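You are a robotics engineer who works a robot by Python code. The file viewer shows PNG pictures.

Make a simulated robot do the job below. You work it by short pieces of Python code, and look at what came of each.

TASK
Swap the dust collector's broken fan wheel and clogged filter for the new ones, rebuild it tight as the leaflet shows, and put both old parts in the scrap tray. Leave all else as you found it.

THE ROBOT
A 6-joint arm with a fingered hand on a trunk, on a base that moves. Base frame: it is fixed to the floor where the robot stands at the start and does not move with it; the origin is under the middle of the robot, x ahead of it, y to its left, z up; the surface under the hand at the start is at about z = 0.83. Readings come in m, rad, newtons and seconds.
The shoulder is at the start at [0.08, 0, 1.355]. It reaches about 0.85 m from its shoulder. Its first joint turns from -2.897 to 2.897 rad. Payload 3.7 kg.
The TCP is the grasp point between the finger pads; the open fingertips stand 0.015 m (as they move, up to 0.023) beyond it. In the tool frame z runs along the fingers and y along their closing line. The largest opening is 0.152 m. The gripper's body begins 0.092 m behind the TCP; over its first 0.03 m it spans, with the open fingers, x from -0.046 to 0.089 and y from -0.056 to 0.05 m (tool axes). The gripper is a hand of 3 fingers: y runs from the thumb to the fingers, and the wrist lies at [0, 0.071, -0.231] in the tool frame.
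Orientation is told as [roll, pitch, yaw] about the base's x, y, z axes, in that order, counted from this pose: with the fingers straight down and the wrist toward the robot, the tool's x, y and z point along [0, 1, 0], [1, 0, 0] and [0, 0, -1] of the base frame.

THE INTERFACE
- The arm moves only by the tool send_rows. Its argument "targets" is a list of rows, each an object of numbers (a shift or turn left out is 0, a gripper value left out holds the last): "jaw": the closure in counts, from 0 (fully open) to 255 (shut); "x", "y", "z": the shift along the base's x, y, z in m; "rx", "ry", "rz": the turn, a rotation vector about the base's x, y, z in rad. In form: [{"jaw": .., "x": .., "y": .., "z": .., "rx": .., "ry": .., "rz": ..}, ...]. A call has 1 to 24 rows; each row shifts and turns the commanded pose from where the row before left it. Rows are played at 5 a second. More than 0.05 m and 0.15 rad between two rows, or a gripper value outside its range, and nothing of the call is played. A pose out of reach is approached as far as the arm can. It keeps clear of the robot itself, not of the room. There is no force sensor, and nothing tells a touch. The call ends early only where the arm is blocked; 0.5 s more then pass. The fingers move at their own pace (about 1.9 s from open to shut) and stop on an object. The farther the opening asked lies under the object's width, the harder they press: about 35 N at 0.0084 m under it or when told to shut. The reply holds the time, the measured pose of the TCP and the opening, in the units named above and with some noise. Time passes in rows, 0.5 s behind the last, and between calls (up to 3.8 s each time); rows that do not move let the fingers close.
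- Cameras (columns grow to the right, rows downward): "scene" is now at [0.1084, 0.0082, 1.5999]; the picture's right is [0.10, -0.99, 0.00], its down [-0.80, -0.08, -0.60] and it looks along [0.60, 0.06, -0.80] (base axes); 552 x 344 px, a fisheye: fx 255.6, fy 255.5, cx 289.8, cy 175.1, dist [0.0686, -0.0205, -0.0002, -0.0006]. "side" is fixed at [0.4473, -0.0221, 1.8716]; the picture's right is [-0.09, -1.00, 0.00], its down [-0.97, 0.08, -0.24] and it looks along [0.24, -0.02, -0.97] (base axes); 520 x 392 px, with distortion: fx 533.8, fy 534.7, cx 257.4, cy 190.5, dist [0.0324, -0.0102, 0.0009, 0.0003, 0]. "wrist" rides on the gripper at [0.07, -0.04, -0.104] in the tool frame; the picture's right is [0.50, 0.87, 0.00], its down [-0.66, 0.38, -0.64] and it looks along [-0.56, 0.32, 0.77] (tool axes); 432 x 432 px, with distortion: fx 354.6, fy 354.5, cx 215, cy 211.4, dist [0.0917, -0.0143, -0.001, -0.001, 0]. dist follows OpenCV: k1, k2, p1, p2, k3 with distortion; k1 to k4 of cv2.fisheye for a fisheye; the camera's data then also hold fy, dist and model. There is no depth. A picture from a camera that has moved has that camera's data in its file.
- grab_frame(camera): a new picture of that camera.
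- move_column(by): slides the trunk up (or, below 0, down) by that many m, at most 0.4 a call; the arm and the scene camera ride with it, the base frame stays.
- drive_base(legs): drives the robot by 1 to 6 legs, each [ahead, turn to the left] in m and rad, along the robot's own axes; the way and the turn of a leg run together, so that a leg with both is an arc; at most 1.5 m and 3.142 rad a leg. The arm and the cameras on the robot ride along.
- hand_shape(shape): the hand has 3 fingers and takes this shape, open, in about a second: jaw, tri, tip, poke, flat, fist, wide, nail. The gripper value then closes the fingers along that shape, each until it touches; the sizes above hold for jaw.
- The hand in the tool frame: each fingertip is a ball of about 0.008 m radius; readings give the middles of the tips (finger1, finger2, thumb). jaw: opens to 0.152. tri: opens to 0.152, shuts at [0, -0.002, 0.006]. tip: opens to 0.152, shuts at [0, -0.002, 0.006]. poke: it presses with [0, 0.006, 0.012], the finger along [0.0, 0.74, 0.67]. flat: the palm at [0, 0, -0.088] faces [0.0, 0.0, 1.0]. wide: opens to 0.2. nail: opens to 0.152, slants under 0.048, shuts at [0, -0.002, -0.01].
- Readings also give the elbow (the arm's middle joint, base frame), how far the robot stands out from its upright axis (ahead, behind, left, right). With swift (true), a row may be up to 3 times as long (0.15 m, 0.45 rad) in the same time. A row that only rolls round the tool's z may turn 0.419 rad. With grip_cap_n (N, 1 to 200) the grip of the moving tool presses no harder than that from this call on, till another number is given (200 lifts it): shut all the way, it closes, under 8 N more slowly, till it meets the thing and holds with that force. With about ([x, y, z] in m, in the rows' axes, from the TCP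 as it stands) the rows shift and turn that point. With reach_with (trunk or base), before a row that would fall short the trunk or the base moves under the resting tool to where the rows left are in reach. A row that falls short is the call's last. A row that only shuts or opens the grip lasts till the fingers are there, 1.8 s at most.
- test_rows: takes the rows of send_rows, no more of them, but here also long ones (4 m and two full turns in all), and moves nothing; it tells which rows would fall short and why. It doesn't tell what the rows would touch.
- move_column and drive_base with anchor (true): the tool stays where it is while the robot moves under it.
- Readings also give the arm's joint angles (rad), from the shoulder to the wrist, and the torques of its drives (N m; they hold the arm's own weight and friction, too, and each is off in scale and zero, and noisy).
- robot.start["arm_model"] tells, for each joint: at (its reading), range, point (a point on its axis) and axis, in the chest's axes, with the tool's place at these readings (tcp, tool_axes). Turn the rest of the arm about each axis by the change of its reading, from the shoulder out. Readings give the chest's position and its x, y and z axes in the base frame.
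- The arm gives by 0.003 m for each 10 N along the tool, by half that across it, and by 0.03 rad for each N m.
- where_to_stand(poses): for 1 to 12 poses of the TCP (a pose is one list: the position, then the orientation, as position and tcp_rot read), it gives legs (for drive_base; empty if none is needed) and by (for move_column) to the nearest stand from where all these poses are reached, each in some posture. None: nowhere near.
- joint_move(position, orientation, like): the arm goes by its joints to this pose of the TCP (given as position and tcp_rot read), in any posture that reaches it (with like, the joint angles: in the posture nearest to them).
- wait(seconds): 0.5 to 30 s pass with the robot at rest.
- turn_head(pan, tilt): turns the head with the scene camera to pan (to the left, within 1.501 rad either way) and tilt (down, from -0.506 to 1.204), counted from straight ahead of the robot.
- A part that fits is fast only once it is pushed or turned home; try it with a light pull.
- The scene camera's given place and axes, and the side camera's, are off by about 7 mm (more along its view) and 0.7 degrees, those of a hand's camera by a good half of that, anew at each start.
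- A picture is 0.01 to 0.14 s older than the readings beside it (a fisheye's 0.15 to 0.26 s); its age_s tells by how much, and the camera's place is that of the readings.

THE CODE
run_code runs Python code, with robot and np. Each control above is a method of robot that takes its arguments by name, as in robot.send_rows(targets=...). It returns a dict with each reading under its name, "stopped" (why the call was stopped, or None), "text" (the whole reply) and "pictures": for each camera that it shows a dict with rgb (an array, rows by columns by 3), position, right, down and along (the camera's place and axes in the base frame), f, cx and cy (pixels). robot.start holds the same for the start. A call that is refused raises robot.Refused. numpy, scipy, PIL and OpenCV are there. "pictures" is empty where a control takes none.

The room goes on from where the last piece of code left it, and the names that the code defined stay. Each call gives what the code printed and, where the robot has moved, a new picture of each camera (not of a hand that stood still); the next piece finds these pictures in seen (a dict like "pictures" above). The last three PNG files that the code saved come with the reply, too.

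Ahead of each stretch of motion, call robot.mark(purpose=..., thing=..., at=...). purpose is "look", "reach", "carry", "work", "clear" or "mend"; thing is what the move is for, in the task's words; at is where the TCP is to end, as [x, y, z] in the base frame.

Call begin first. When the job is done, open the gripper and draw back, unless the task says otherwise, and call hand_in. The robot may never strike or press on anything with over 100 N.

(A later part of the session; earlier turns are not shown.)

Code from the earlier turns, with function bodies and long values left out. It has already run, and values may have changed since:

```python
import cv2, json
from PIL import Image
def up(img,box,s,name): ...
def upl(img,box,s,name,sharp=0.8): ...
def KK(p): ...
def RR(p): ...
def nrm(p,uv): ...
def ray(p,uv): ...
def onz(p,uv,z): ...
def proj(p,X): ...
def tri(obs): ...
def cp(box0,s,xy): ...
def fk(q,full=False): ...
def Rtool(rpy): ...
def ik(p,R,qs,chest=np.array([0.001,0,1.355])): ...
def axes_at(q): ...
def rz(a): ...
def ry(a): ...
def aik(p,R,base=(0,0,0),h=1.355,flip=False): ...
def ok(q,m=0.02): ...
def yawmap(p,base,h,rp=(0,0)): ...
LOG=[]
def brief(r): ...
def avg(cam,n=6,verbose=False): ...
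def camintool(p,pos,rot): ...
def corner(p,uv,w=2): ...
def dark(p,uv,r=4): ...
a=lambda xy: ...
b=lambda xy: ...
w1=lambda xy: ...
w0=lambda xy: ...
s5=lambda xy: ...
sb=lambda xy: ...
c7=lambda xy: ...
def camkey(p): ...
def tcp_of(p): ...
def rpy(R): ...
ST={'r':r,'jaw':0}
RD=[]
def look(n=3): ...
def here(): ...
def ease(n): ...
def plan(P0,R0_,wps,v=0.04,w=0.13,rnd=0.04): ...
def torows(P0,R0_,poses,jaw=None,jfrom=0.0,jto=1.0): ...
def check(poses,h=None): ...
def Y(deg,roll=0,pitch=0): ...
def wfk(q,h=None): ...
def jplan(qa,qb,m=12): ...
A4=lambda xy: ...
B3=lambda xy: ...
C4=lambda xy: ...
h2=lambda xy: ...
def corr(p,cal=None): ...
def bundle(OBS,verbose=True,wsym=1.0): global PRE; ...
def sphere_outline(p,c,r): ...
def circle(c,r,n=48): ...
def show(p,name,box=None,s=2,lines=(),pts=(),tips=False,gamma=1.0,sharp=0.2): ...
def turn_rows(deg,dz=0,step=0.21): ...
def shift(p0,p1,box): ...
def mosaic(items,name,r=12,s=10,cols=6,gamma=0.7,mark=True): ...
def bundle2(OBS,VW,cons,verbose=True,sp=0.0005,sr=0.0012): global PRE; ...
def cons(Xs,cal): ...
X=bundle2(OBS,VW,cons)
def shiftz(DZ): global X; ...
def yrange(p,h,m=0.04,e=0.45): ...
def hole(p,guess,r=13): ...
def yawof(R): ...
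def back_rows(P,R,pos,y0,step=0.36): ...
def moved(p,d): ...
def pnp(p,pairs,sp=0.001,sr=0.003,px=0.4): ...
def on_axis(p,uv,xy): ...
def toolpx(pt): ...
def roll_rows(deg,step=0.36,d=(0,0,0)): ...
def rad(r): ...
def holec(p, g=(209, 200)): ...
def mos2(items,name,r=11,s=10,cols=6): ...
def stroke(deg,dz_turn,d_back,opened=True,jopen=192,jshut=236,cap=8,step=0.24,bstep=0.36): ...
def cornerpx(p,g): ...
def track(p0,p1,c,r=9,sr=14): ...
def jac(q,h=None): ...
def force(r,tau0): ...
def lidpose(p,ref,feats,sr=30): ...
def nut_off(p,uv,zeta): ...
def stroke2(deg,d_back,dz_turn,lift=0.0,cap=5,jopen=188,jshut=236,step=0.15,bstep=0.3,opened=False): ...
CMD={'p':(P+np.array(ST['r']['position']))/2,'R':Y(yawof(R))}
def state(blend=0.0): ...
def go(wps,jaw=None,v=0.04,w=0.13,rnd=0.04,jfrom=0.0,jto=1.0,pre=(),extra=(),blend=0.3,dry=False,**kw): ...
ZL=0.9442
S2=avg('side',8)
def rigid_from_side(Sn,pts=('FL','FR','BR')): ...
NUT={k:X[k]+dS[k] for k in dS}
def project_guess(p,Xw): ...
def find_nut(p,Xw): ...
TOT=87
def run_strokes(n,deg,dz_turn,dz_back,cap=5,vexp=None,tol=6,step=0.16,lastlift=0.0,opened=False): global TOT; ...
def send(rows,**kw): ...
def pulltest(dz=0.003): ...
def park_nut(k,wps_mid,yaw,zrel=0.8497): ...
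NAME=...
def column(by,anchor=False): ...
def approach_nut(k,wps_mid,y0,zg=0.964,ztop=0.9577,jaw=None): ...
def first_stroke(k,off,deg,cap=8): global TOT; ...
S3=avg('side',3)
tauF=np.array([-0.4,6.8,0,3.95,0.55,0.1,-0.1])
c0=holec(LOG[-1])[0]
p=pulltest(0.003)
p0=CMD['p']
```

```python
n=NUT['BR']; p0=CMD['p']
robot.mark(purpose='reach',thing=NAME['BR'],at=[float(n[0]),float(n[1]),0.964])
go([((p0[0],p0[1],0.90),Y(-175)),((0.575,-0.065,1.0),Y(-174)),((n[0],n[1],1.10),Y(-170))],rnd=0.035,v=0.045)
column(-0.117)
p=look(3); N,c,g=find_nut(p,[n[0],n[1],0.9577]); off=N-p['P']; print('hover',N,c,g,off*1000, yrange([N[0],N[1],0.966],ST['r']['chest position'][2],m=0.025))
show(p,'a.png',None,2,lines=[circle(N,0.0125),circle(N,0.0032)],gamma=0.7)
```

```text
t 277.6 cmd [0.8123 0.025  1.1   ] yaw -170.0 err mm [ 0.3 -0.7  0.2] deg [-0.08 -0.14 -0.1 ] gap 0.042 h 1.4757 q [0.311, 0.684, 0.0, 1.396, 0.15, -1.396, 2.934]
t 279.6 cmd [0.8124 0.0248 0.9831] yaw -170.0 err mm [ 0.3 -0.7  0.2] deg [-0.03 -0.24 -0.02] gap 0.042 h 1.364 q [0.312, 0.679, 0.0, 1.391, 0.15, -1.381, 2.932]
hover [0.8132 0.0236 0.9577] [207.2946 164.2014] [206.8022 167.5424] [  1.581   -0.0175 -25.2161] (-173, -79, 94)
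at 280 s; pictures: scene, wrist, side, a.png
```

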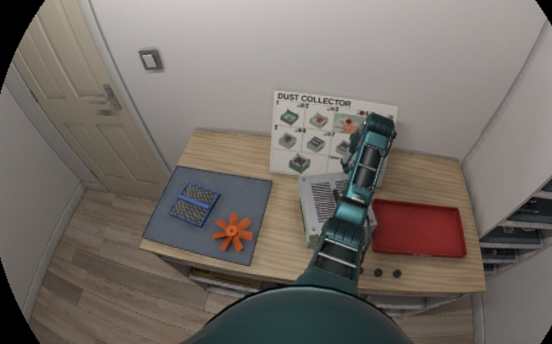

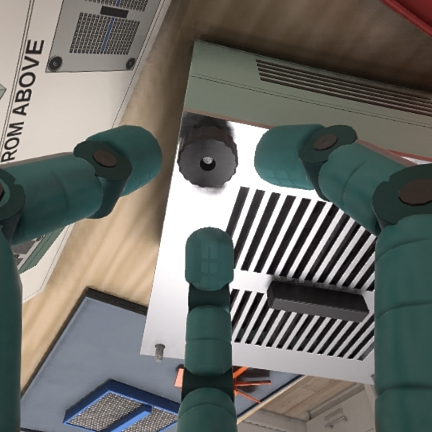

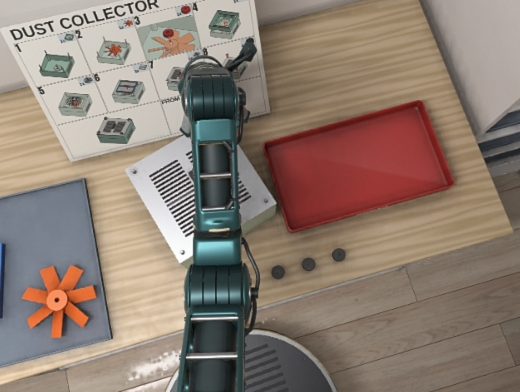

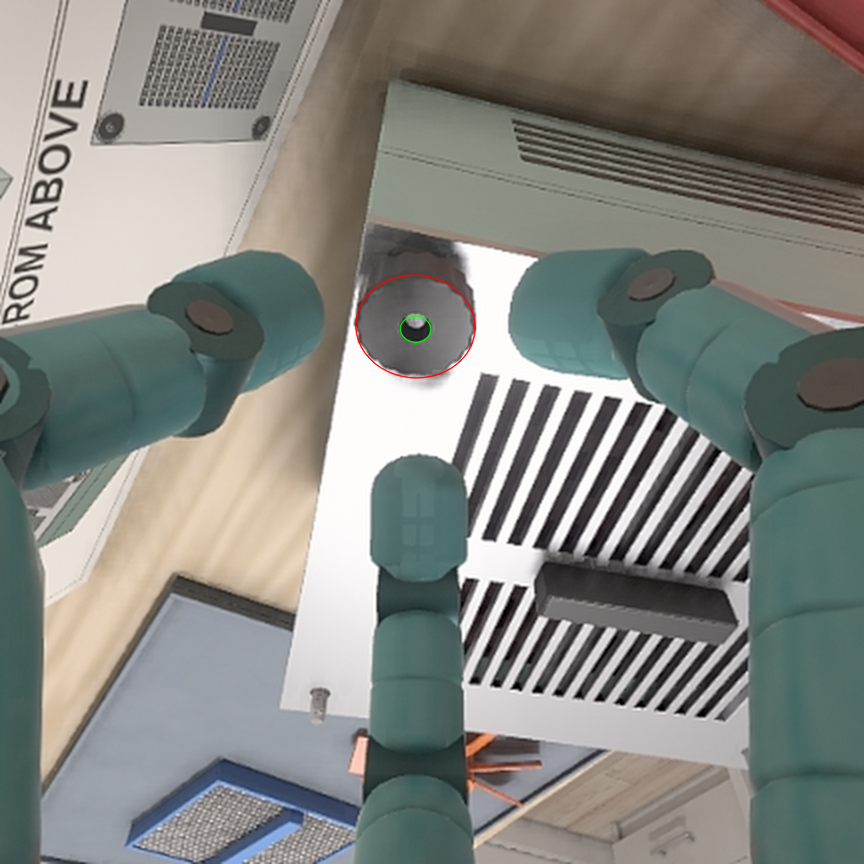

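```python
WBRh=p
go([((CMD['p'][0]+off[0]*0.8,CMD['p'][1]+off[1],0.9641),Y(-170))],v=0.012,blend=0)
Wa=look(3); h,_=holec(Wa); off=nut_off(Wa,h,(CMD['p'][2]+Wa['P'][2])/2-0.9577); print('down',h,off*1000)
first_stroke('BR',off,87)
V0=[LOG[-1]]; V=run_strokes(3,87,0,0.0001,step=0.15); V0+=V
mos2([(str(i),q,holec(q)[0]) for i,q in enumerate(V0)],'a.png',cols=4)
```

```text
t 280.3 cmd [0.8138 0.0245 0.9641] yaw -170.0 err mm [ 0.3  1.3 -0.2] deg [-0.05 -0.2  -0.07] gap 0.042 h 1.364 q [0.309, 0.661, 0.0, 1.346, 0.152, -1.321, 2.925]
down [210.087  190.5884] [ 0.5285 -1.074  -6.2404]
(array([0.0184, 0.0168, 0.02  ]), array([0.0041, 0.0036, 0.0047]))
t 285.3 cmd [0.8142 0.0237 0.9641] yaw -83.0 err mm [ 0.2 -0.5 -1.2] deg [ 0.01 -0.07  0.09] gap 0.0302 h 1.3636 q [0.407, 1.037, 0.0, 0.572, 0.684, -1.777, 1.379]
(array([0.0184, 0.0168, 0.0193]), array([0.0041, 0.0036, 0.0042])) [-1.91, 17.44, -0.2, 4.26, 1.26, -0.08, -0.04]
[206.8901 193.6698] [206.3025 194.335 ]
TOT 174 t 291.6 nut [207.9 194.9] rad [0.0179 0.0175 0.0175] err [-0.   0.5  0.6] tau [-0.08, 15.68, 0.25, 3.31, 0.31, -0.26, 0.2]
TOT 261 t 297.8 nut [208.8 196.7] rad [0.0179 0.0175 0.0175] err [-0.   1.2 -0.4] tau [-1.17, 15.32, 0.06, 3.77, 0.8, -0.01, -0.11]
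TOT 348 t 304.1 nut [208.5 196.2] rad [0.0179 0.0175 0.019 ] err [-0.2  1.  -0.4] tau [0.21, 14.48, -0.24, 2.91, 0.28, -0.62, 0.21]
at 304 s; pictures: scene, wrist, side, b.png, a.png
```

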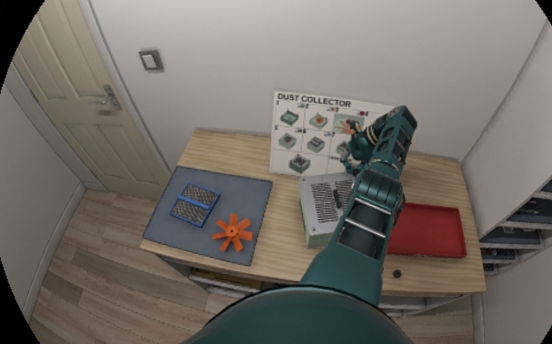

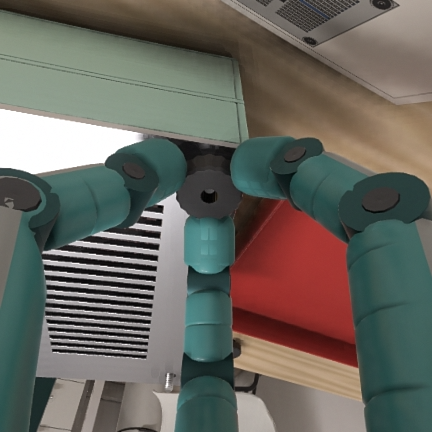

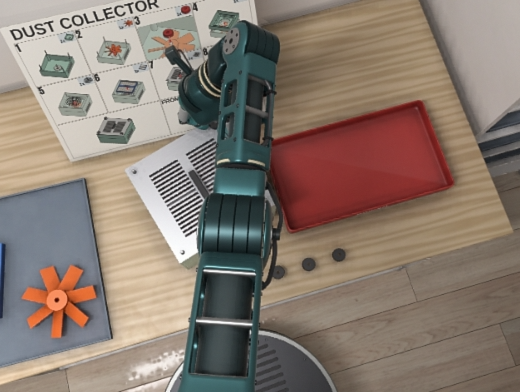

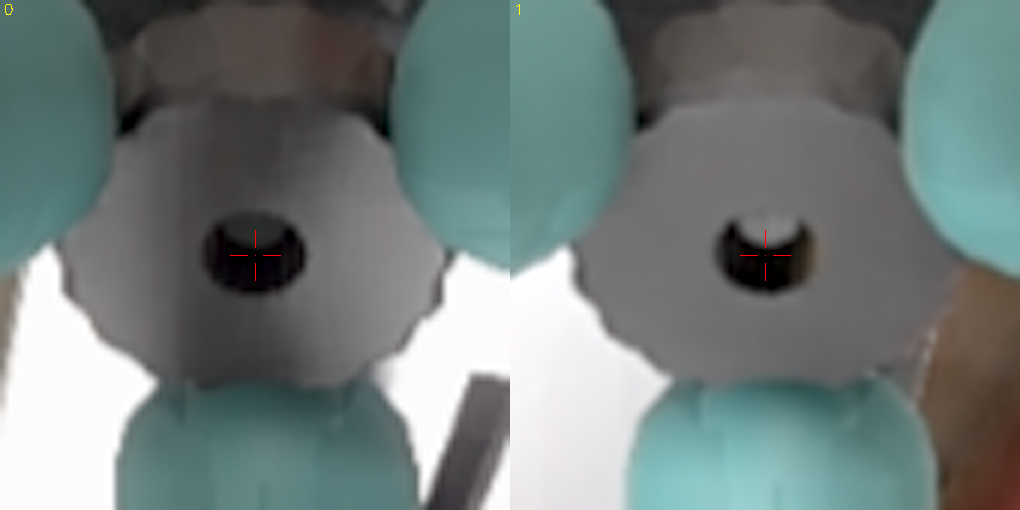

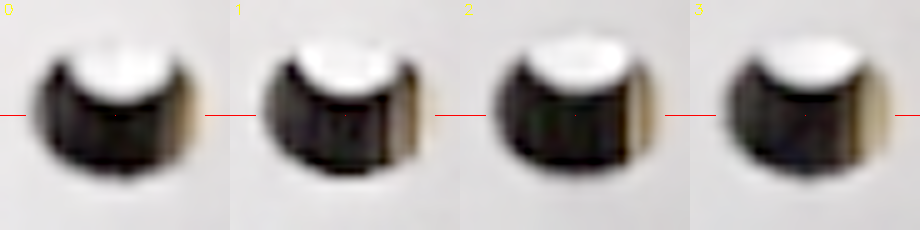

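```python
V=run_strokes(9,87,0,0,step=0.15,lastlift=0.0025)
tauF=np.median([r_['joint torques'] for P_,R_,r_ in RD[-1:]],0)
print(force(ST['r'],np.array([-0.2,15.5,0,3.6,0.5,-0.15,0]))[0].round(1)); state()
S3=avg('side',3); upl(S3['fl'],(105,100,295,280),4,'b.png',0.3)
```

```text
TOT 435 t 310.6 nut [208.6 197.3] rad [0.0179 0.0175 0.019 ] err [-0.1  1.4 -0.5] tau [0.45, 15.09, -0.01, 3.47, 0.46, -0.02, 0.03]
TOT 522 t 317.1 nut [209.1 197. ] rad [0.0179 0.0195 0.0178] err [-0.   1.8 -0.5] tau [0.18, 17.2, -0.2, 3.96, 0.48, 0.22, -0.13]
TOT 609 t 323.5 nut [209.4 195.6] rad [0.0179 0.0193 0.0169] err [-1.2  1.  -0. ] tau [-0.36, 16.44, 0.1, 3.91, 0.48, 0.13, -0.15]
TOT 696 t 330.0 nut [207.7 196. ] rad [0.0182 0.0182 0.0186] err [0.1 0.1 0.2] tau [-0.19, 15.36, -0.15, 3.98, 0.42, 0.19, -0.01]
TOT 783 t 336.7 nut [209.2 196.6] rad [0.0199 0.0182 0.0175] err [-0.6  0.5  0.9] tau [-0.73, 15.35, -0.12, 4.71, 0.51, 0.05, -0.06]
TOT 870 t 343.3 nut [208.2 198.6] rad [0.0186 0.0182 0.0175] err [-0.1  0.9 -0.6] tau [0.67, 14.98, -0.17, 3.04, 0.2, -0.43, 0.12]
TOT 957 t 349.5 nut [208.3 198.5] rad [0.0186 0.0182 0.0181] err [-0.2  0.8 -0.5] tau [0.12, 15.49, -0.15, 3.24, 0.23, -0.4, 0.2]
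TOT 1044 t 355.9 nut [209.2 200.3] rad [0.0187 0.0182 0.0185] err [-0.2  1.2 -0.3] tau [0.42, 14.41, -0.6, 3.6, 0.19, -0.35, 0.08]
TOT 1131 t 362.1 nut [209.7 200.2] rad [0.0187 0.0182 0.0181] err [-0.2  0.7  0.5] tau [-0.65, 15.77, -0.03, 4.24, 0.54, 0.05, -0.08]
[0.9 0.4 0.2]
t 362.1 cmd [0.8142 0.0237 0.9669] yaw -83.0 err mm [-0.2  0.7  0.5] deg [-0.11 -0.03  0.26] gap 0.0215 h 1.3632 q [0.405, 1.038, 0.0, 0.578, 0.682, -1.784, 1.384]
at 362 s; pictures: scene, wrist, side, b.png
```

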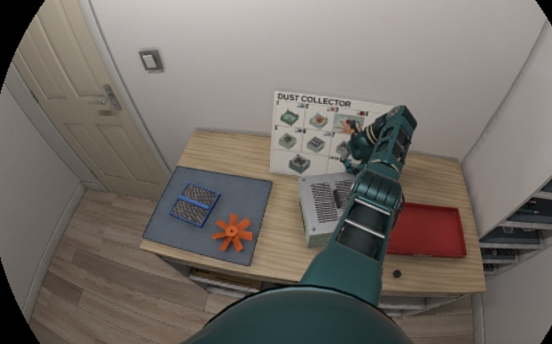

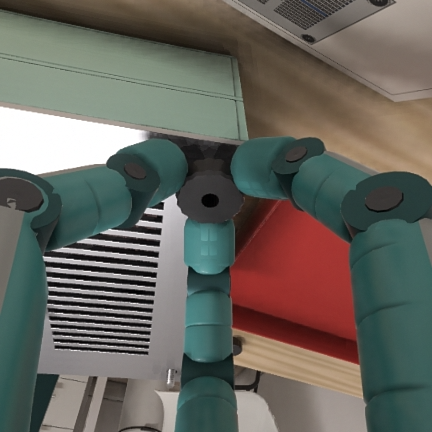

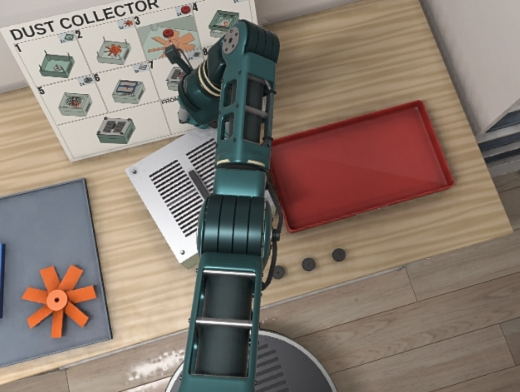

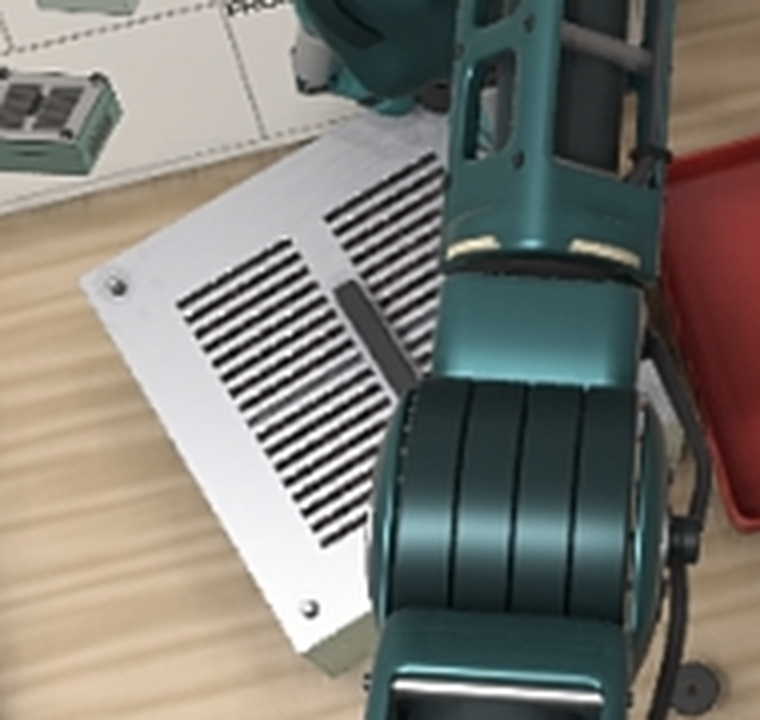

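```python
NUT['BR']=np.array([CMD['p'][0]-0.0002,CMD['p'][1]+0.0006,0.9577]); c0=holec(LOG[-1])[0]
p=pulltest(0.003)
assert abs(holec(p)[0][1]-c0[1])<0.9 and p['P'][2]>CMD['p'][2]-0.0022
p0=CMD['p']
park_nut('BR',[((p0[0],p0[1],0.992),Y(-92)),((0.70,-0.11,0.995),Y(-145)),((0.60,-0.228,0.96),Y(-172))],-175)
S4=avg('side',8); C4_=avg('scene',4)
upl(S4['fl'],(105,100,295,280),5,'b.png',0.3)
```

```text
t 362.9 cmd [0.8142 0.0237 0.9699] yaw -83.0 err mm [-1.   1.6  0.2] deg [-0.11  0.02  0.06] gap 0.0215 h 1.3632 q [0.405, 1.035, 0.0, 0.599, 0.684, -1.796, 1.398]
nut moved in picture [-0.2  0.1] F [-0.8 -0.4  0.2] (array([0.0187, 0.0182, 0.0181]), array([0.0065, 0.0055, 0.0056]))
t 367.4 cmd [ 0.58   -0.25    0.8497] yaw -175.0 err mm [-0.1  0.6 -0.1] deg [-0.02  0.14  0.27] gap 0.0207 h 1.3632 q [1.114, 0.288, 0.0, 1.548, 0.557, -1.414, 2.218]
in hand [209.181  199.9135] (array([0.0187, 0.0182, 0.0181]), array([0.0065, 0.0055, 0.0056]))
t 368.7 cmd [ 0.58   -0.25    0.8497] yaw -175.0 err mm [-0.1  0.7  0.1] deg [-0.03  0.13  0.27] gap 0.0404 h 1.3632 q [1.114, 0.288, 0.0, 1.548, 0.557, -1.414, 2.218]
parked (array([212.2392, 193.4193]), np.float64(0.9391944806683847))
at 369 s; pictures: scene, wrist, side, a.png, b.png
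```

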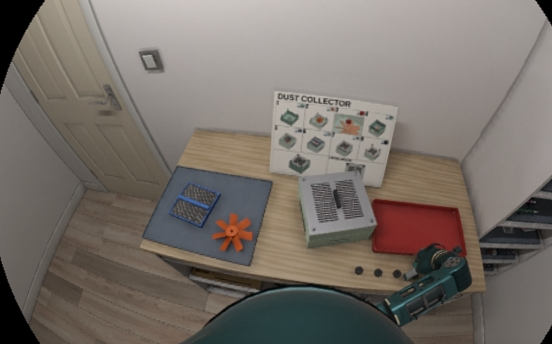

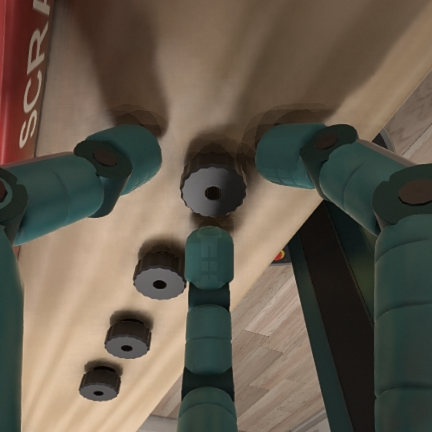

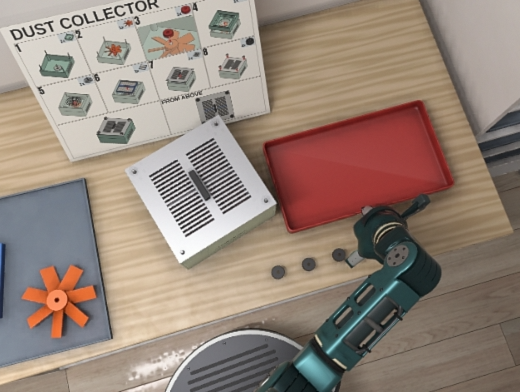

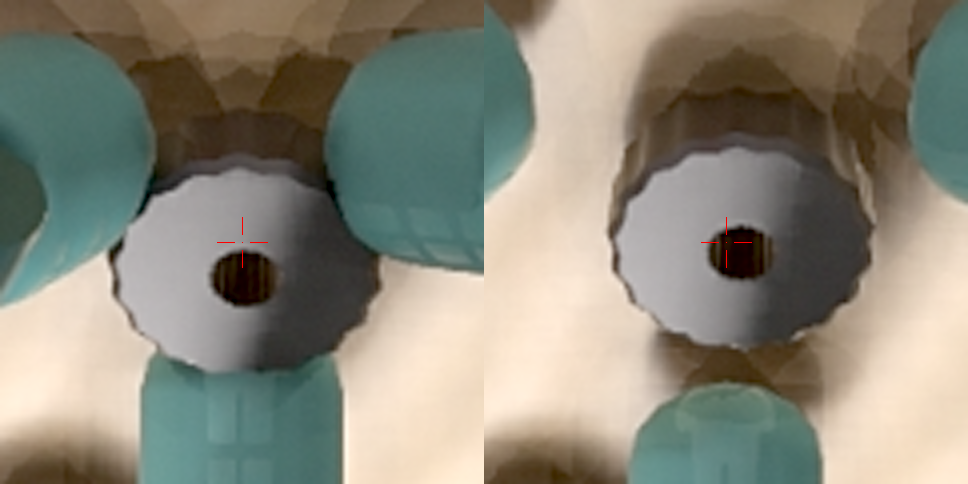

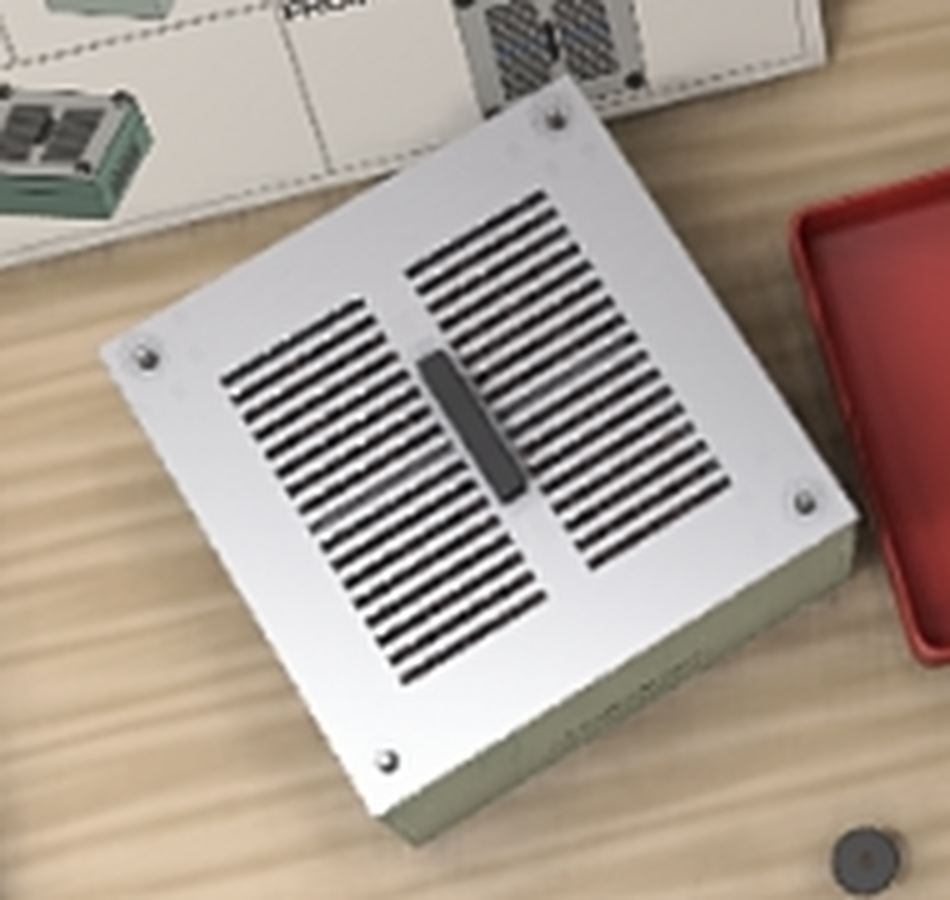

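```python
Sc=corr(S4); Cc=corr(C4_)
# top-down map of the bench from the side and scene cameras
def topmap(p,z,xr=(0.40,1.10),yr=(-0.62,0.78),res=0.001):
    xs=np.arange(xr[1],xr[0],-res); ys=np.arange(yr[1],yr[0],-res); XX,YY=np.meshgrid(xs,ys,indexing='ij')
    pts=np.c_[XX.ravel(),YY.ravel(),np.full(XX.size,z)]; pc=corr(p)
    c=(pts-pc['position'])@RR(pc); n=c[:,:2]/np.clip(c[:,2:],1e-3,None); r=np.hypot(*n.T); d=p['dist']
    if p['model']=='fisheye':
        th=np.arctan(r); n=n*(th*(1+d[0]*th**2+d[1]*th**4+d[2]*th**6+d[3]*th**8)/np.clip(r,1e-9,None))[:,None]
    else:
        r2=np.clip(r*r,0,2.2); k=1+d[0]*r2+d[1]*r2*r2; x,y=n.T; n=np.c_[x*k+2*d[2]*x*y+d[3]*(r2+2*x*x),y*k+d[2]*(r2+2*y*y)+2*d[3]*x*y]
    u=(n[:,0]*p['f']+p['cx']).reshape(XX.shape).astype(np.float32); v=(n[:,1]*p['fy']+p['cy']).reshape(XX.shape).astype(np.float32)
    im=np.clip(cv2.remap(p['fl'].astype(np.float32),u,v,cv2.INTER_CUBIC),0,255).astype(np.uint8)
    to=lambda xy:np.stack([(yr[1]-np.array(xy)[...,1])/res,(xr[1]-np.array(xy)[...,0])/res],-1)
    fr=lambda uv:np.stack([xr[1]-np.array(uv)[...,1]*res,yr[1]-np.array(uv)[...,0]*res],-1)
    return im,to,fr
imS,to,fr=topmap(S4,0.843); imC,_,_=topmap(C4_,0.843)
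im=np.where((imS.sum(2)>0)[...,None],imS,imC).copy()
rgb=imS.astype(int); fan=(rgb[...,0]>rgb[...,2]+70)&(rgb[...,0]>rgb[...,1]+55); ii=np.argwhere(fan); F=fr(ii[:,::-1]); F=F[np.hypot(F[:,0]-0.5275,F[:,1]-0.345)<0.085]
print('fan radius',np.hypot(F[:,0]-0.5275,F[:,1]-0.345).max())
CC=np.mean([NUT[k][:2] for k in NUT],0); TH=np.radians(27.3); print(CC)
def square(c,th,s=0.1): return np.array(c)[:2]+np.array([[-s,-s],[s,-s],[s,s],[-s,s],[-s,-s]])@rz(th)[:2,:2].T
def dens(poly,step=0.004): return np.vstack([a+(b-a)*np.linspace(0,1,int(np.linalg.norm(b-a)/step)+2)[:,None] for a,b in zip(poly[:-1],poly[1:])])
lb=X['leafBL'][:2]; un=np.array([np.cos(0.19),np.sin(0.19)]); ut=np.array([-un[1],un[0]])
OB={'fan':F[::7],'filter':dens(np.array([X['fFR'][:2],X['fBR'][:2],X['fBL'][:2],[0.506,0.594],X['fFR'][:2]])),'leaf':dens(np.array([lb+0.004*un-0.42*ut,lb+0.004*un,lb+0.2*un])),'coll':dens(square(CC,TH))}
ALL=np.vstack(list(OB.values()))
def clear(c,th,pts=ALL):
    q=np.abs((pts-c)@rz(th)[:2,:2])-0.1
    return (np.hypot(*np.clip(q,0,None).T)+np.clip(q.max(1),None,0)).min()
res=[]
for x in np.arange(0.64,0.80,0.004):
    for y in np.arange(0.28,0.48,0.004):
        if np.hypot(x-0.2545,y-0.0424)>0.65: continue
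        for th in np.radians(np.arange(-45,45,3)): res.append((clear(np.array([x,y]),th),x,y,np.degrees(th),np.hypot(x-0.2545,y-0.0424)))
res=np.array(res)
for dmax in (0.55,0.57,0.59,0.61,0.63,0.64,0.65):
    m=res[res[:,4]<dmax]; b=m[m[:,0].argmax()]; print(dmax,b)
for pts in OB.values():
    for u in to(pts[::2]): cv2.circle(im,(int(u[0]),int(u[1])),1,(0,255,0),-1)
Image.fromarray(im).save('a.png')
show(WBRh,'b.png',(255,265,385,335),9,gamma=0.6)
show(LOG[6],'c.png',(220,300,290,375),9,gamma=0.6)
```

```text
fan radius 0.07246550903705852
[0.6981 0.0613]
0.55 [ 0.008   0.7     0.34   -3.      0.5358]
0.57 [ 0.008   0.7     0.34   -3.      0.5358]
0.59 [ 0.008   0.7     0.34   -3.      0.5358]
0.61 [ 0.008   0.7     0.34   -3.      0.5358]
0.63 [ 0.008   0.7     0.34   -3.      0.5358]
0.64 [ 0.008   0.7     0.34   -3.      0.5358]
0.65 [0.0098 0.756  0.452  0.     0.6475]
at 369 s; pictures: a.png, b.png, c.png
```

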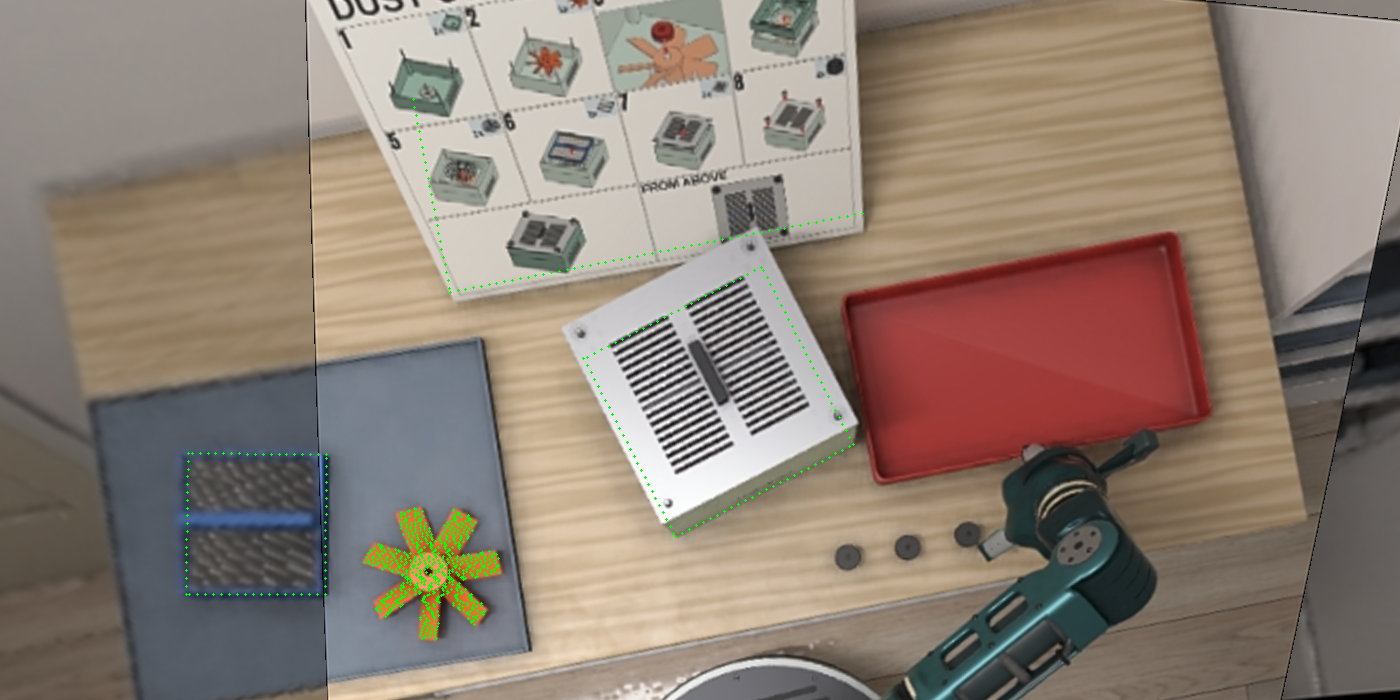

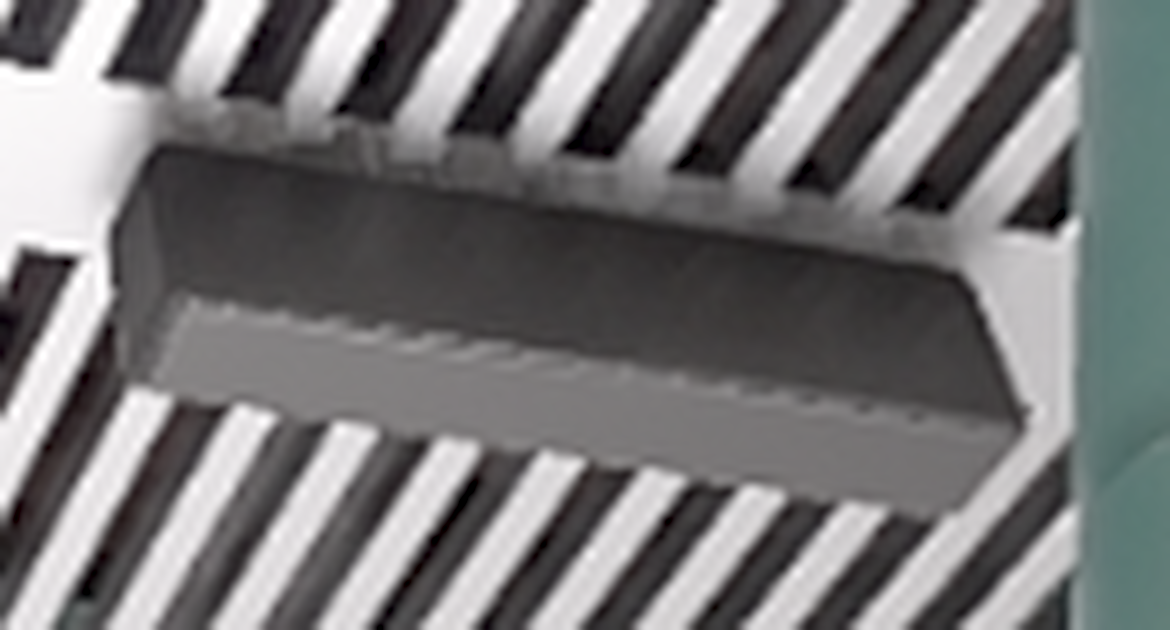

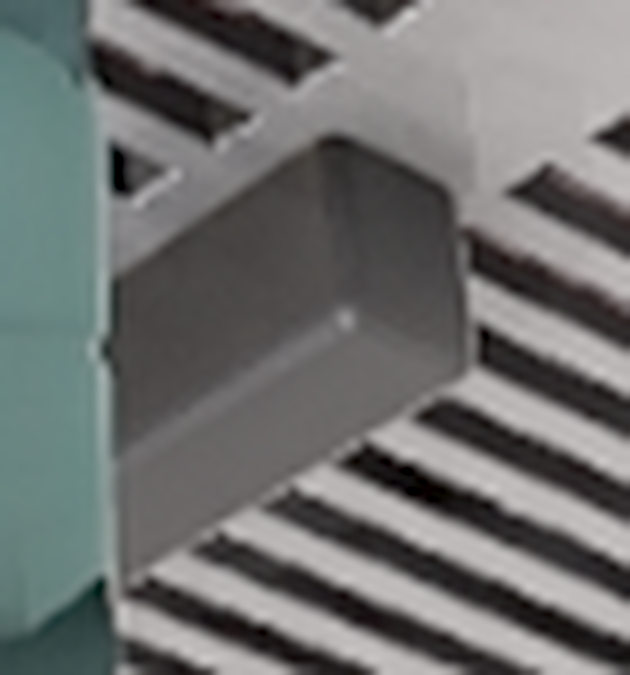

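```python
bb=lambda xy:cp((255,265),9,xy); pc=corr(WBRh)
B1=onz(pc,bb((160,150)),ZL); B2=onz(pc,bb((962,272)),ZL); print(B1,B2,np.linalg.norm(B1-B2))
T1=on_axis(WBRh,bb((187,298)),B1); T2=on_axis(WBRh,bb((1028,420)),B2); print(T1,T2)
zt=(T1[2]+T2[2])/2; T3=onz(pc,bb((155,392)),zt); T4=onz(pc,bb((955,515)),zt); print(T3,T4,np.linalg.norm(T3-T1),np.linalg.norm(T4-T2),(T1+T2+T3+T4)/4)
for h in (1.30,1.33,1.363):
    print(h,yrange([*CC,0.965],h),yrange([*CC,0.995],h),yrange([0.68,0.2,0.995],h),yrange([0.70,0.34,0.995],h),yrange([0.70,0.34,0.862],h))
# tray rim height and corners
for nm,su,cu in (('TL',(263.5,144),(374,200)),('TR',(421,100),(458,208)),('FR',(454.5,183),(465,254))):
    print(nm,tri([(Sc,su),(Cc,cu)]))
upl(C4_['fl'],(360,190,480,270),9,'a.png',0.3)
upl(S4['fl'],(250,90,470,245),5,'b.png',0.3)
```

```text
[0.7249 0.0695 0.9442] [0.6741 0.0424 0.9442] 0.057564464371057125
[0.7248 0.0693 0.9564] [0.6739 0.042  0.9562]
[0.719  0.0778 0.9563] [0.6686 0.0517 0.9563] 0.010234731276863474 0.010988152436885484 [0.6966 0.0602 0.9563]
1.3 (-163, -121, 42) (-162, -135, 27) (-144, -112, 32) (-133, -67, 66) (-137, -34, 103)
1.33 (-165, -110, 55) (-163, -121, 42) (-146, -100, 46) (-134, -60, 74) (-137, -45, 92)
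1.363 (-166, -101, 65) (-165, -109, 56) (-147, -89, 58) (-135, -50, 85) (-138, -57, 81)
TL (array([ 0.7931, -0.0641,  0.8654]), [array([0.6, 0.2]), array([-0.3, -0.2])])
TR (array([ 0.8507, -0.3813,  0.8831]), [array([0.1, 0.1]), array([-0.1, -0.1])])
FR (array([ 0.6811, -0.4194,  0.8718]), [array([-1.1, -0.6]), array([0.5, 0.5])])
at 369 s; pictures: a.png, b.png
```

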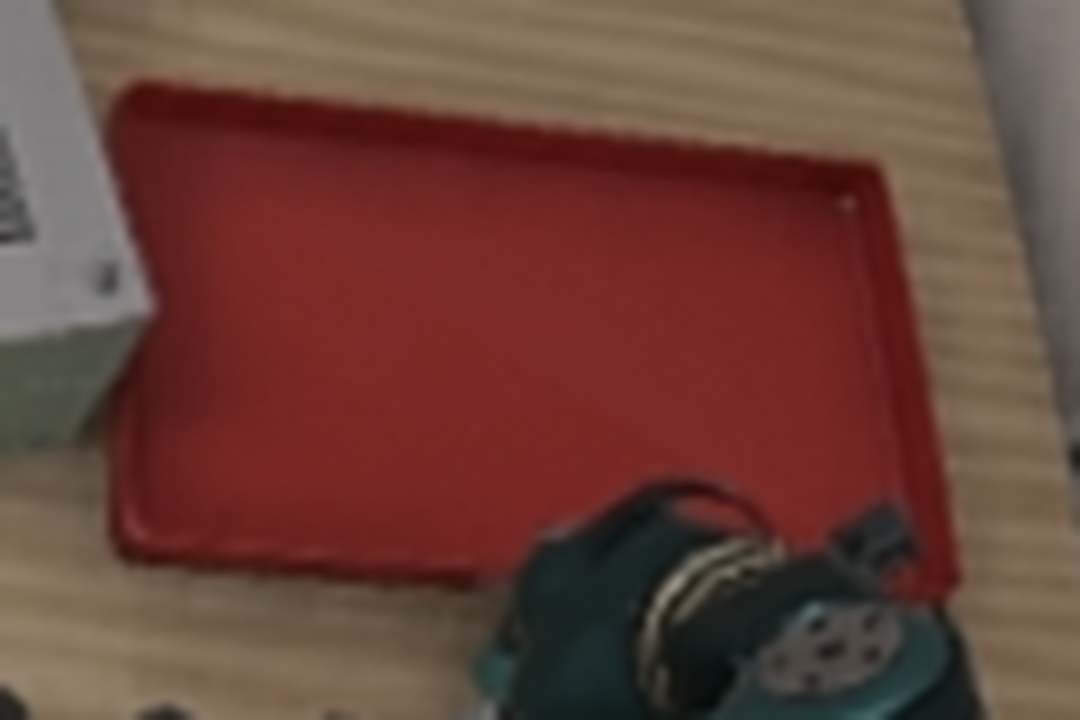

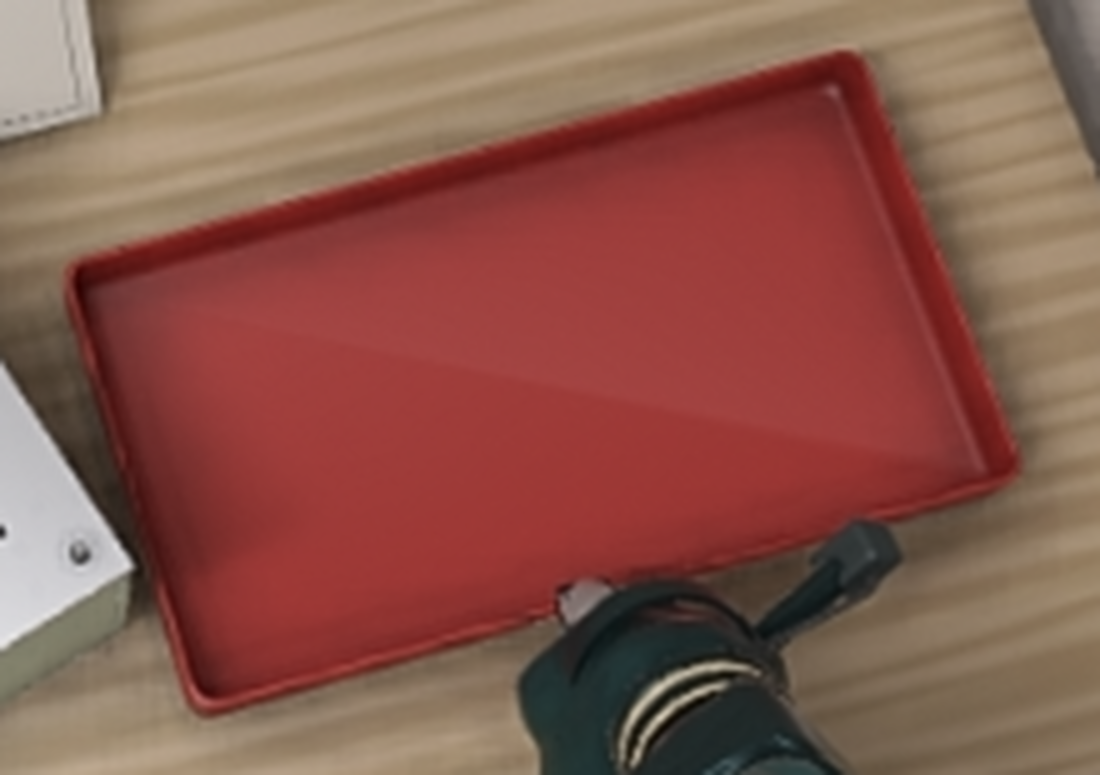

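```python
YL=-122.7
GL=CC-0.004*np.array([np.cos(np.radians(-62.7)),np.sin(np.radians(-62.7))])
p0=CMD['p']
robot.mark(purpose='reach',thing='lid, by its handle',at=[float(GL[0]),float(GL[1]),0.962])
go([((p0[0],p0[1],0.89),Y(-175)),((0.625,-0.13,0.995),Y(-155)),((GL[0],GL[1],0.997),Y(YL)),((GL[0],GL[1],0.982),Y(YL))],jaw=170,jfrom=0.3,rnd=0.025)
p=look(4); WLh=p
def rect(c,th,a,b,z): 
    q=np.array(c)[:2]+np.array([[-a,-b],[a,-b],[a,b],[-a,b],[-a,-b]])@rz(th)[:2,:2].T; q=dens(q,0.01); return np.c_[q,np.full(len(q),z)]
show(p,'a.png',(60,60,370,300),4,lines=[rect(CC,TH,0.0285,0.0055,0.9563),rect(CC,TH,0.0285,0.0055,ZL)],gamma=0.7,tips=True)
```

```text
t 372.0 cmd [0.6962 0.0649 0.982 ] yaw -122.7 err mm [-0.3  0.6 -0.4] deg [0.08 0.33 0.02] gap 0.0486 h 1.3632 q [0.342, 0.457, 0.0, 1.805, 0.634, -1.838, 2.36]
at 372 s; pictures: scene, wrist, side, a.png
```

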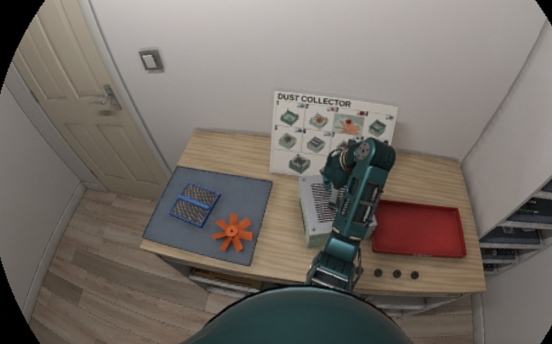

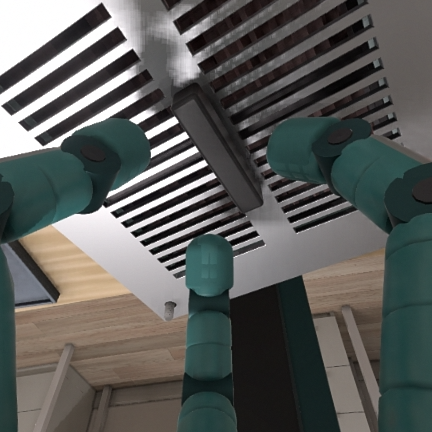

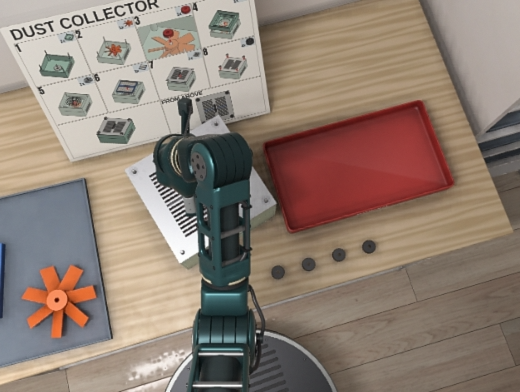

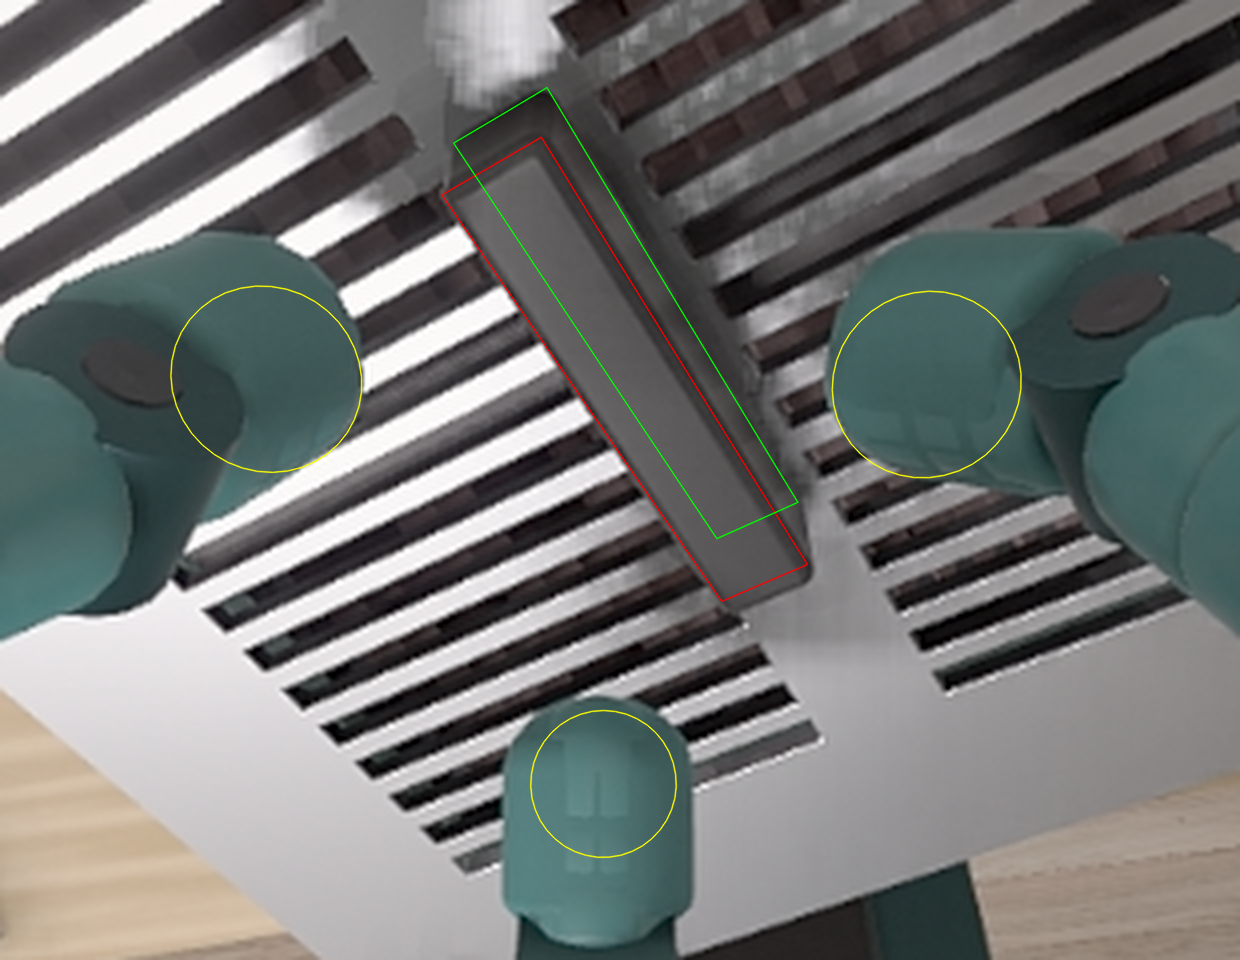

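```python
go([((GL[0]-0.0003,GL[1]-0.0005,0.9624),Y(YL))],v=0.012,blend=0); tauA=np.array(ST['r']['joint torques']); Wa=look(3)
r=send([dict(jaw=255)],grip_cap_n=12); state(); print(rad(r),force(r,tauA)[0].round(1)); Wb=look(4)
LIDGRIP=dict(cmd=CMD['p'].copy(),R=CMD['R'].copy(),view=Wb,open=Wa)
robot.mark(purpose='carry',thing='lid, to the parts tray',at=[0.70,0.34,0.862])
r=send([dict(z=0.002),dict(z=0.003),dict(z=0.003)]); state(); print(rad(r),force(r,tauA)[0].round(1)); Wc=look(4)
show(Wb,'a.png',None,2,gamma=0.7); show(Wc,'b.png',None,2,gamma=0.7)
```

```text
t 372.8 cmd [0.6959 0.0643 0.9624] yaw -122.7 err mm [-1.   0.3 -0.3] deg [0.17 0.33 0.01] gap 0.0486 h 1.3632 q [0.346, 0.428, 0.0, 1.772, 0.627, -1.787, 2.32]
t 374.5 cmd [0.6959 0.0643 0.9624] yaw -122.7 err mm [-1.3 -0.   0.8] deg [0.12 0.25 0.01] gap 0.0129 h 1.3642 q [0.344, 0.428, 0.0, 1.775, 0.627, -1.789, 2.321]
(array([0.0179, 0.0142, 0.0158]), array([0.0066, 0.0072, 0.0065])) [ 0.9 -1.6 -1.6]
t 375.6 cmd [0.6959 0.0643 0.9704] yaw -122.7 err mm [-2.   1.  -2.7] deg [-0.12  0.19  0.01] gap 0.0113 h 1.3642 q [0.34, 0.431, 0.0, 1.789, 0.623, -1.803, 2.334]
(array([0.0179, 0.0092, 0.0093]), array([0.0066, 0.0062, 0.0043])) [ 2.2 -2.7  4.6]
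at 376 s; pictures: scene, wrist, side, a.png, b.png
```

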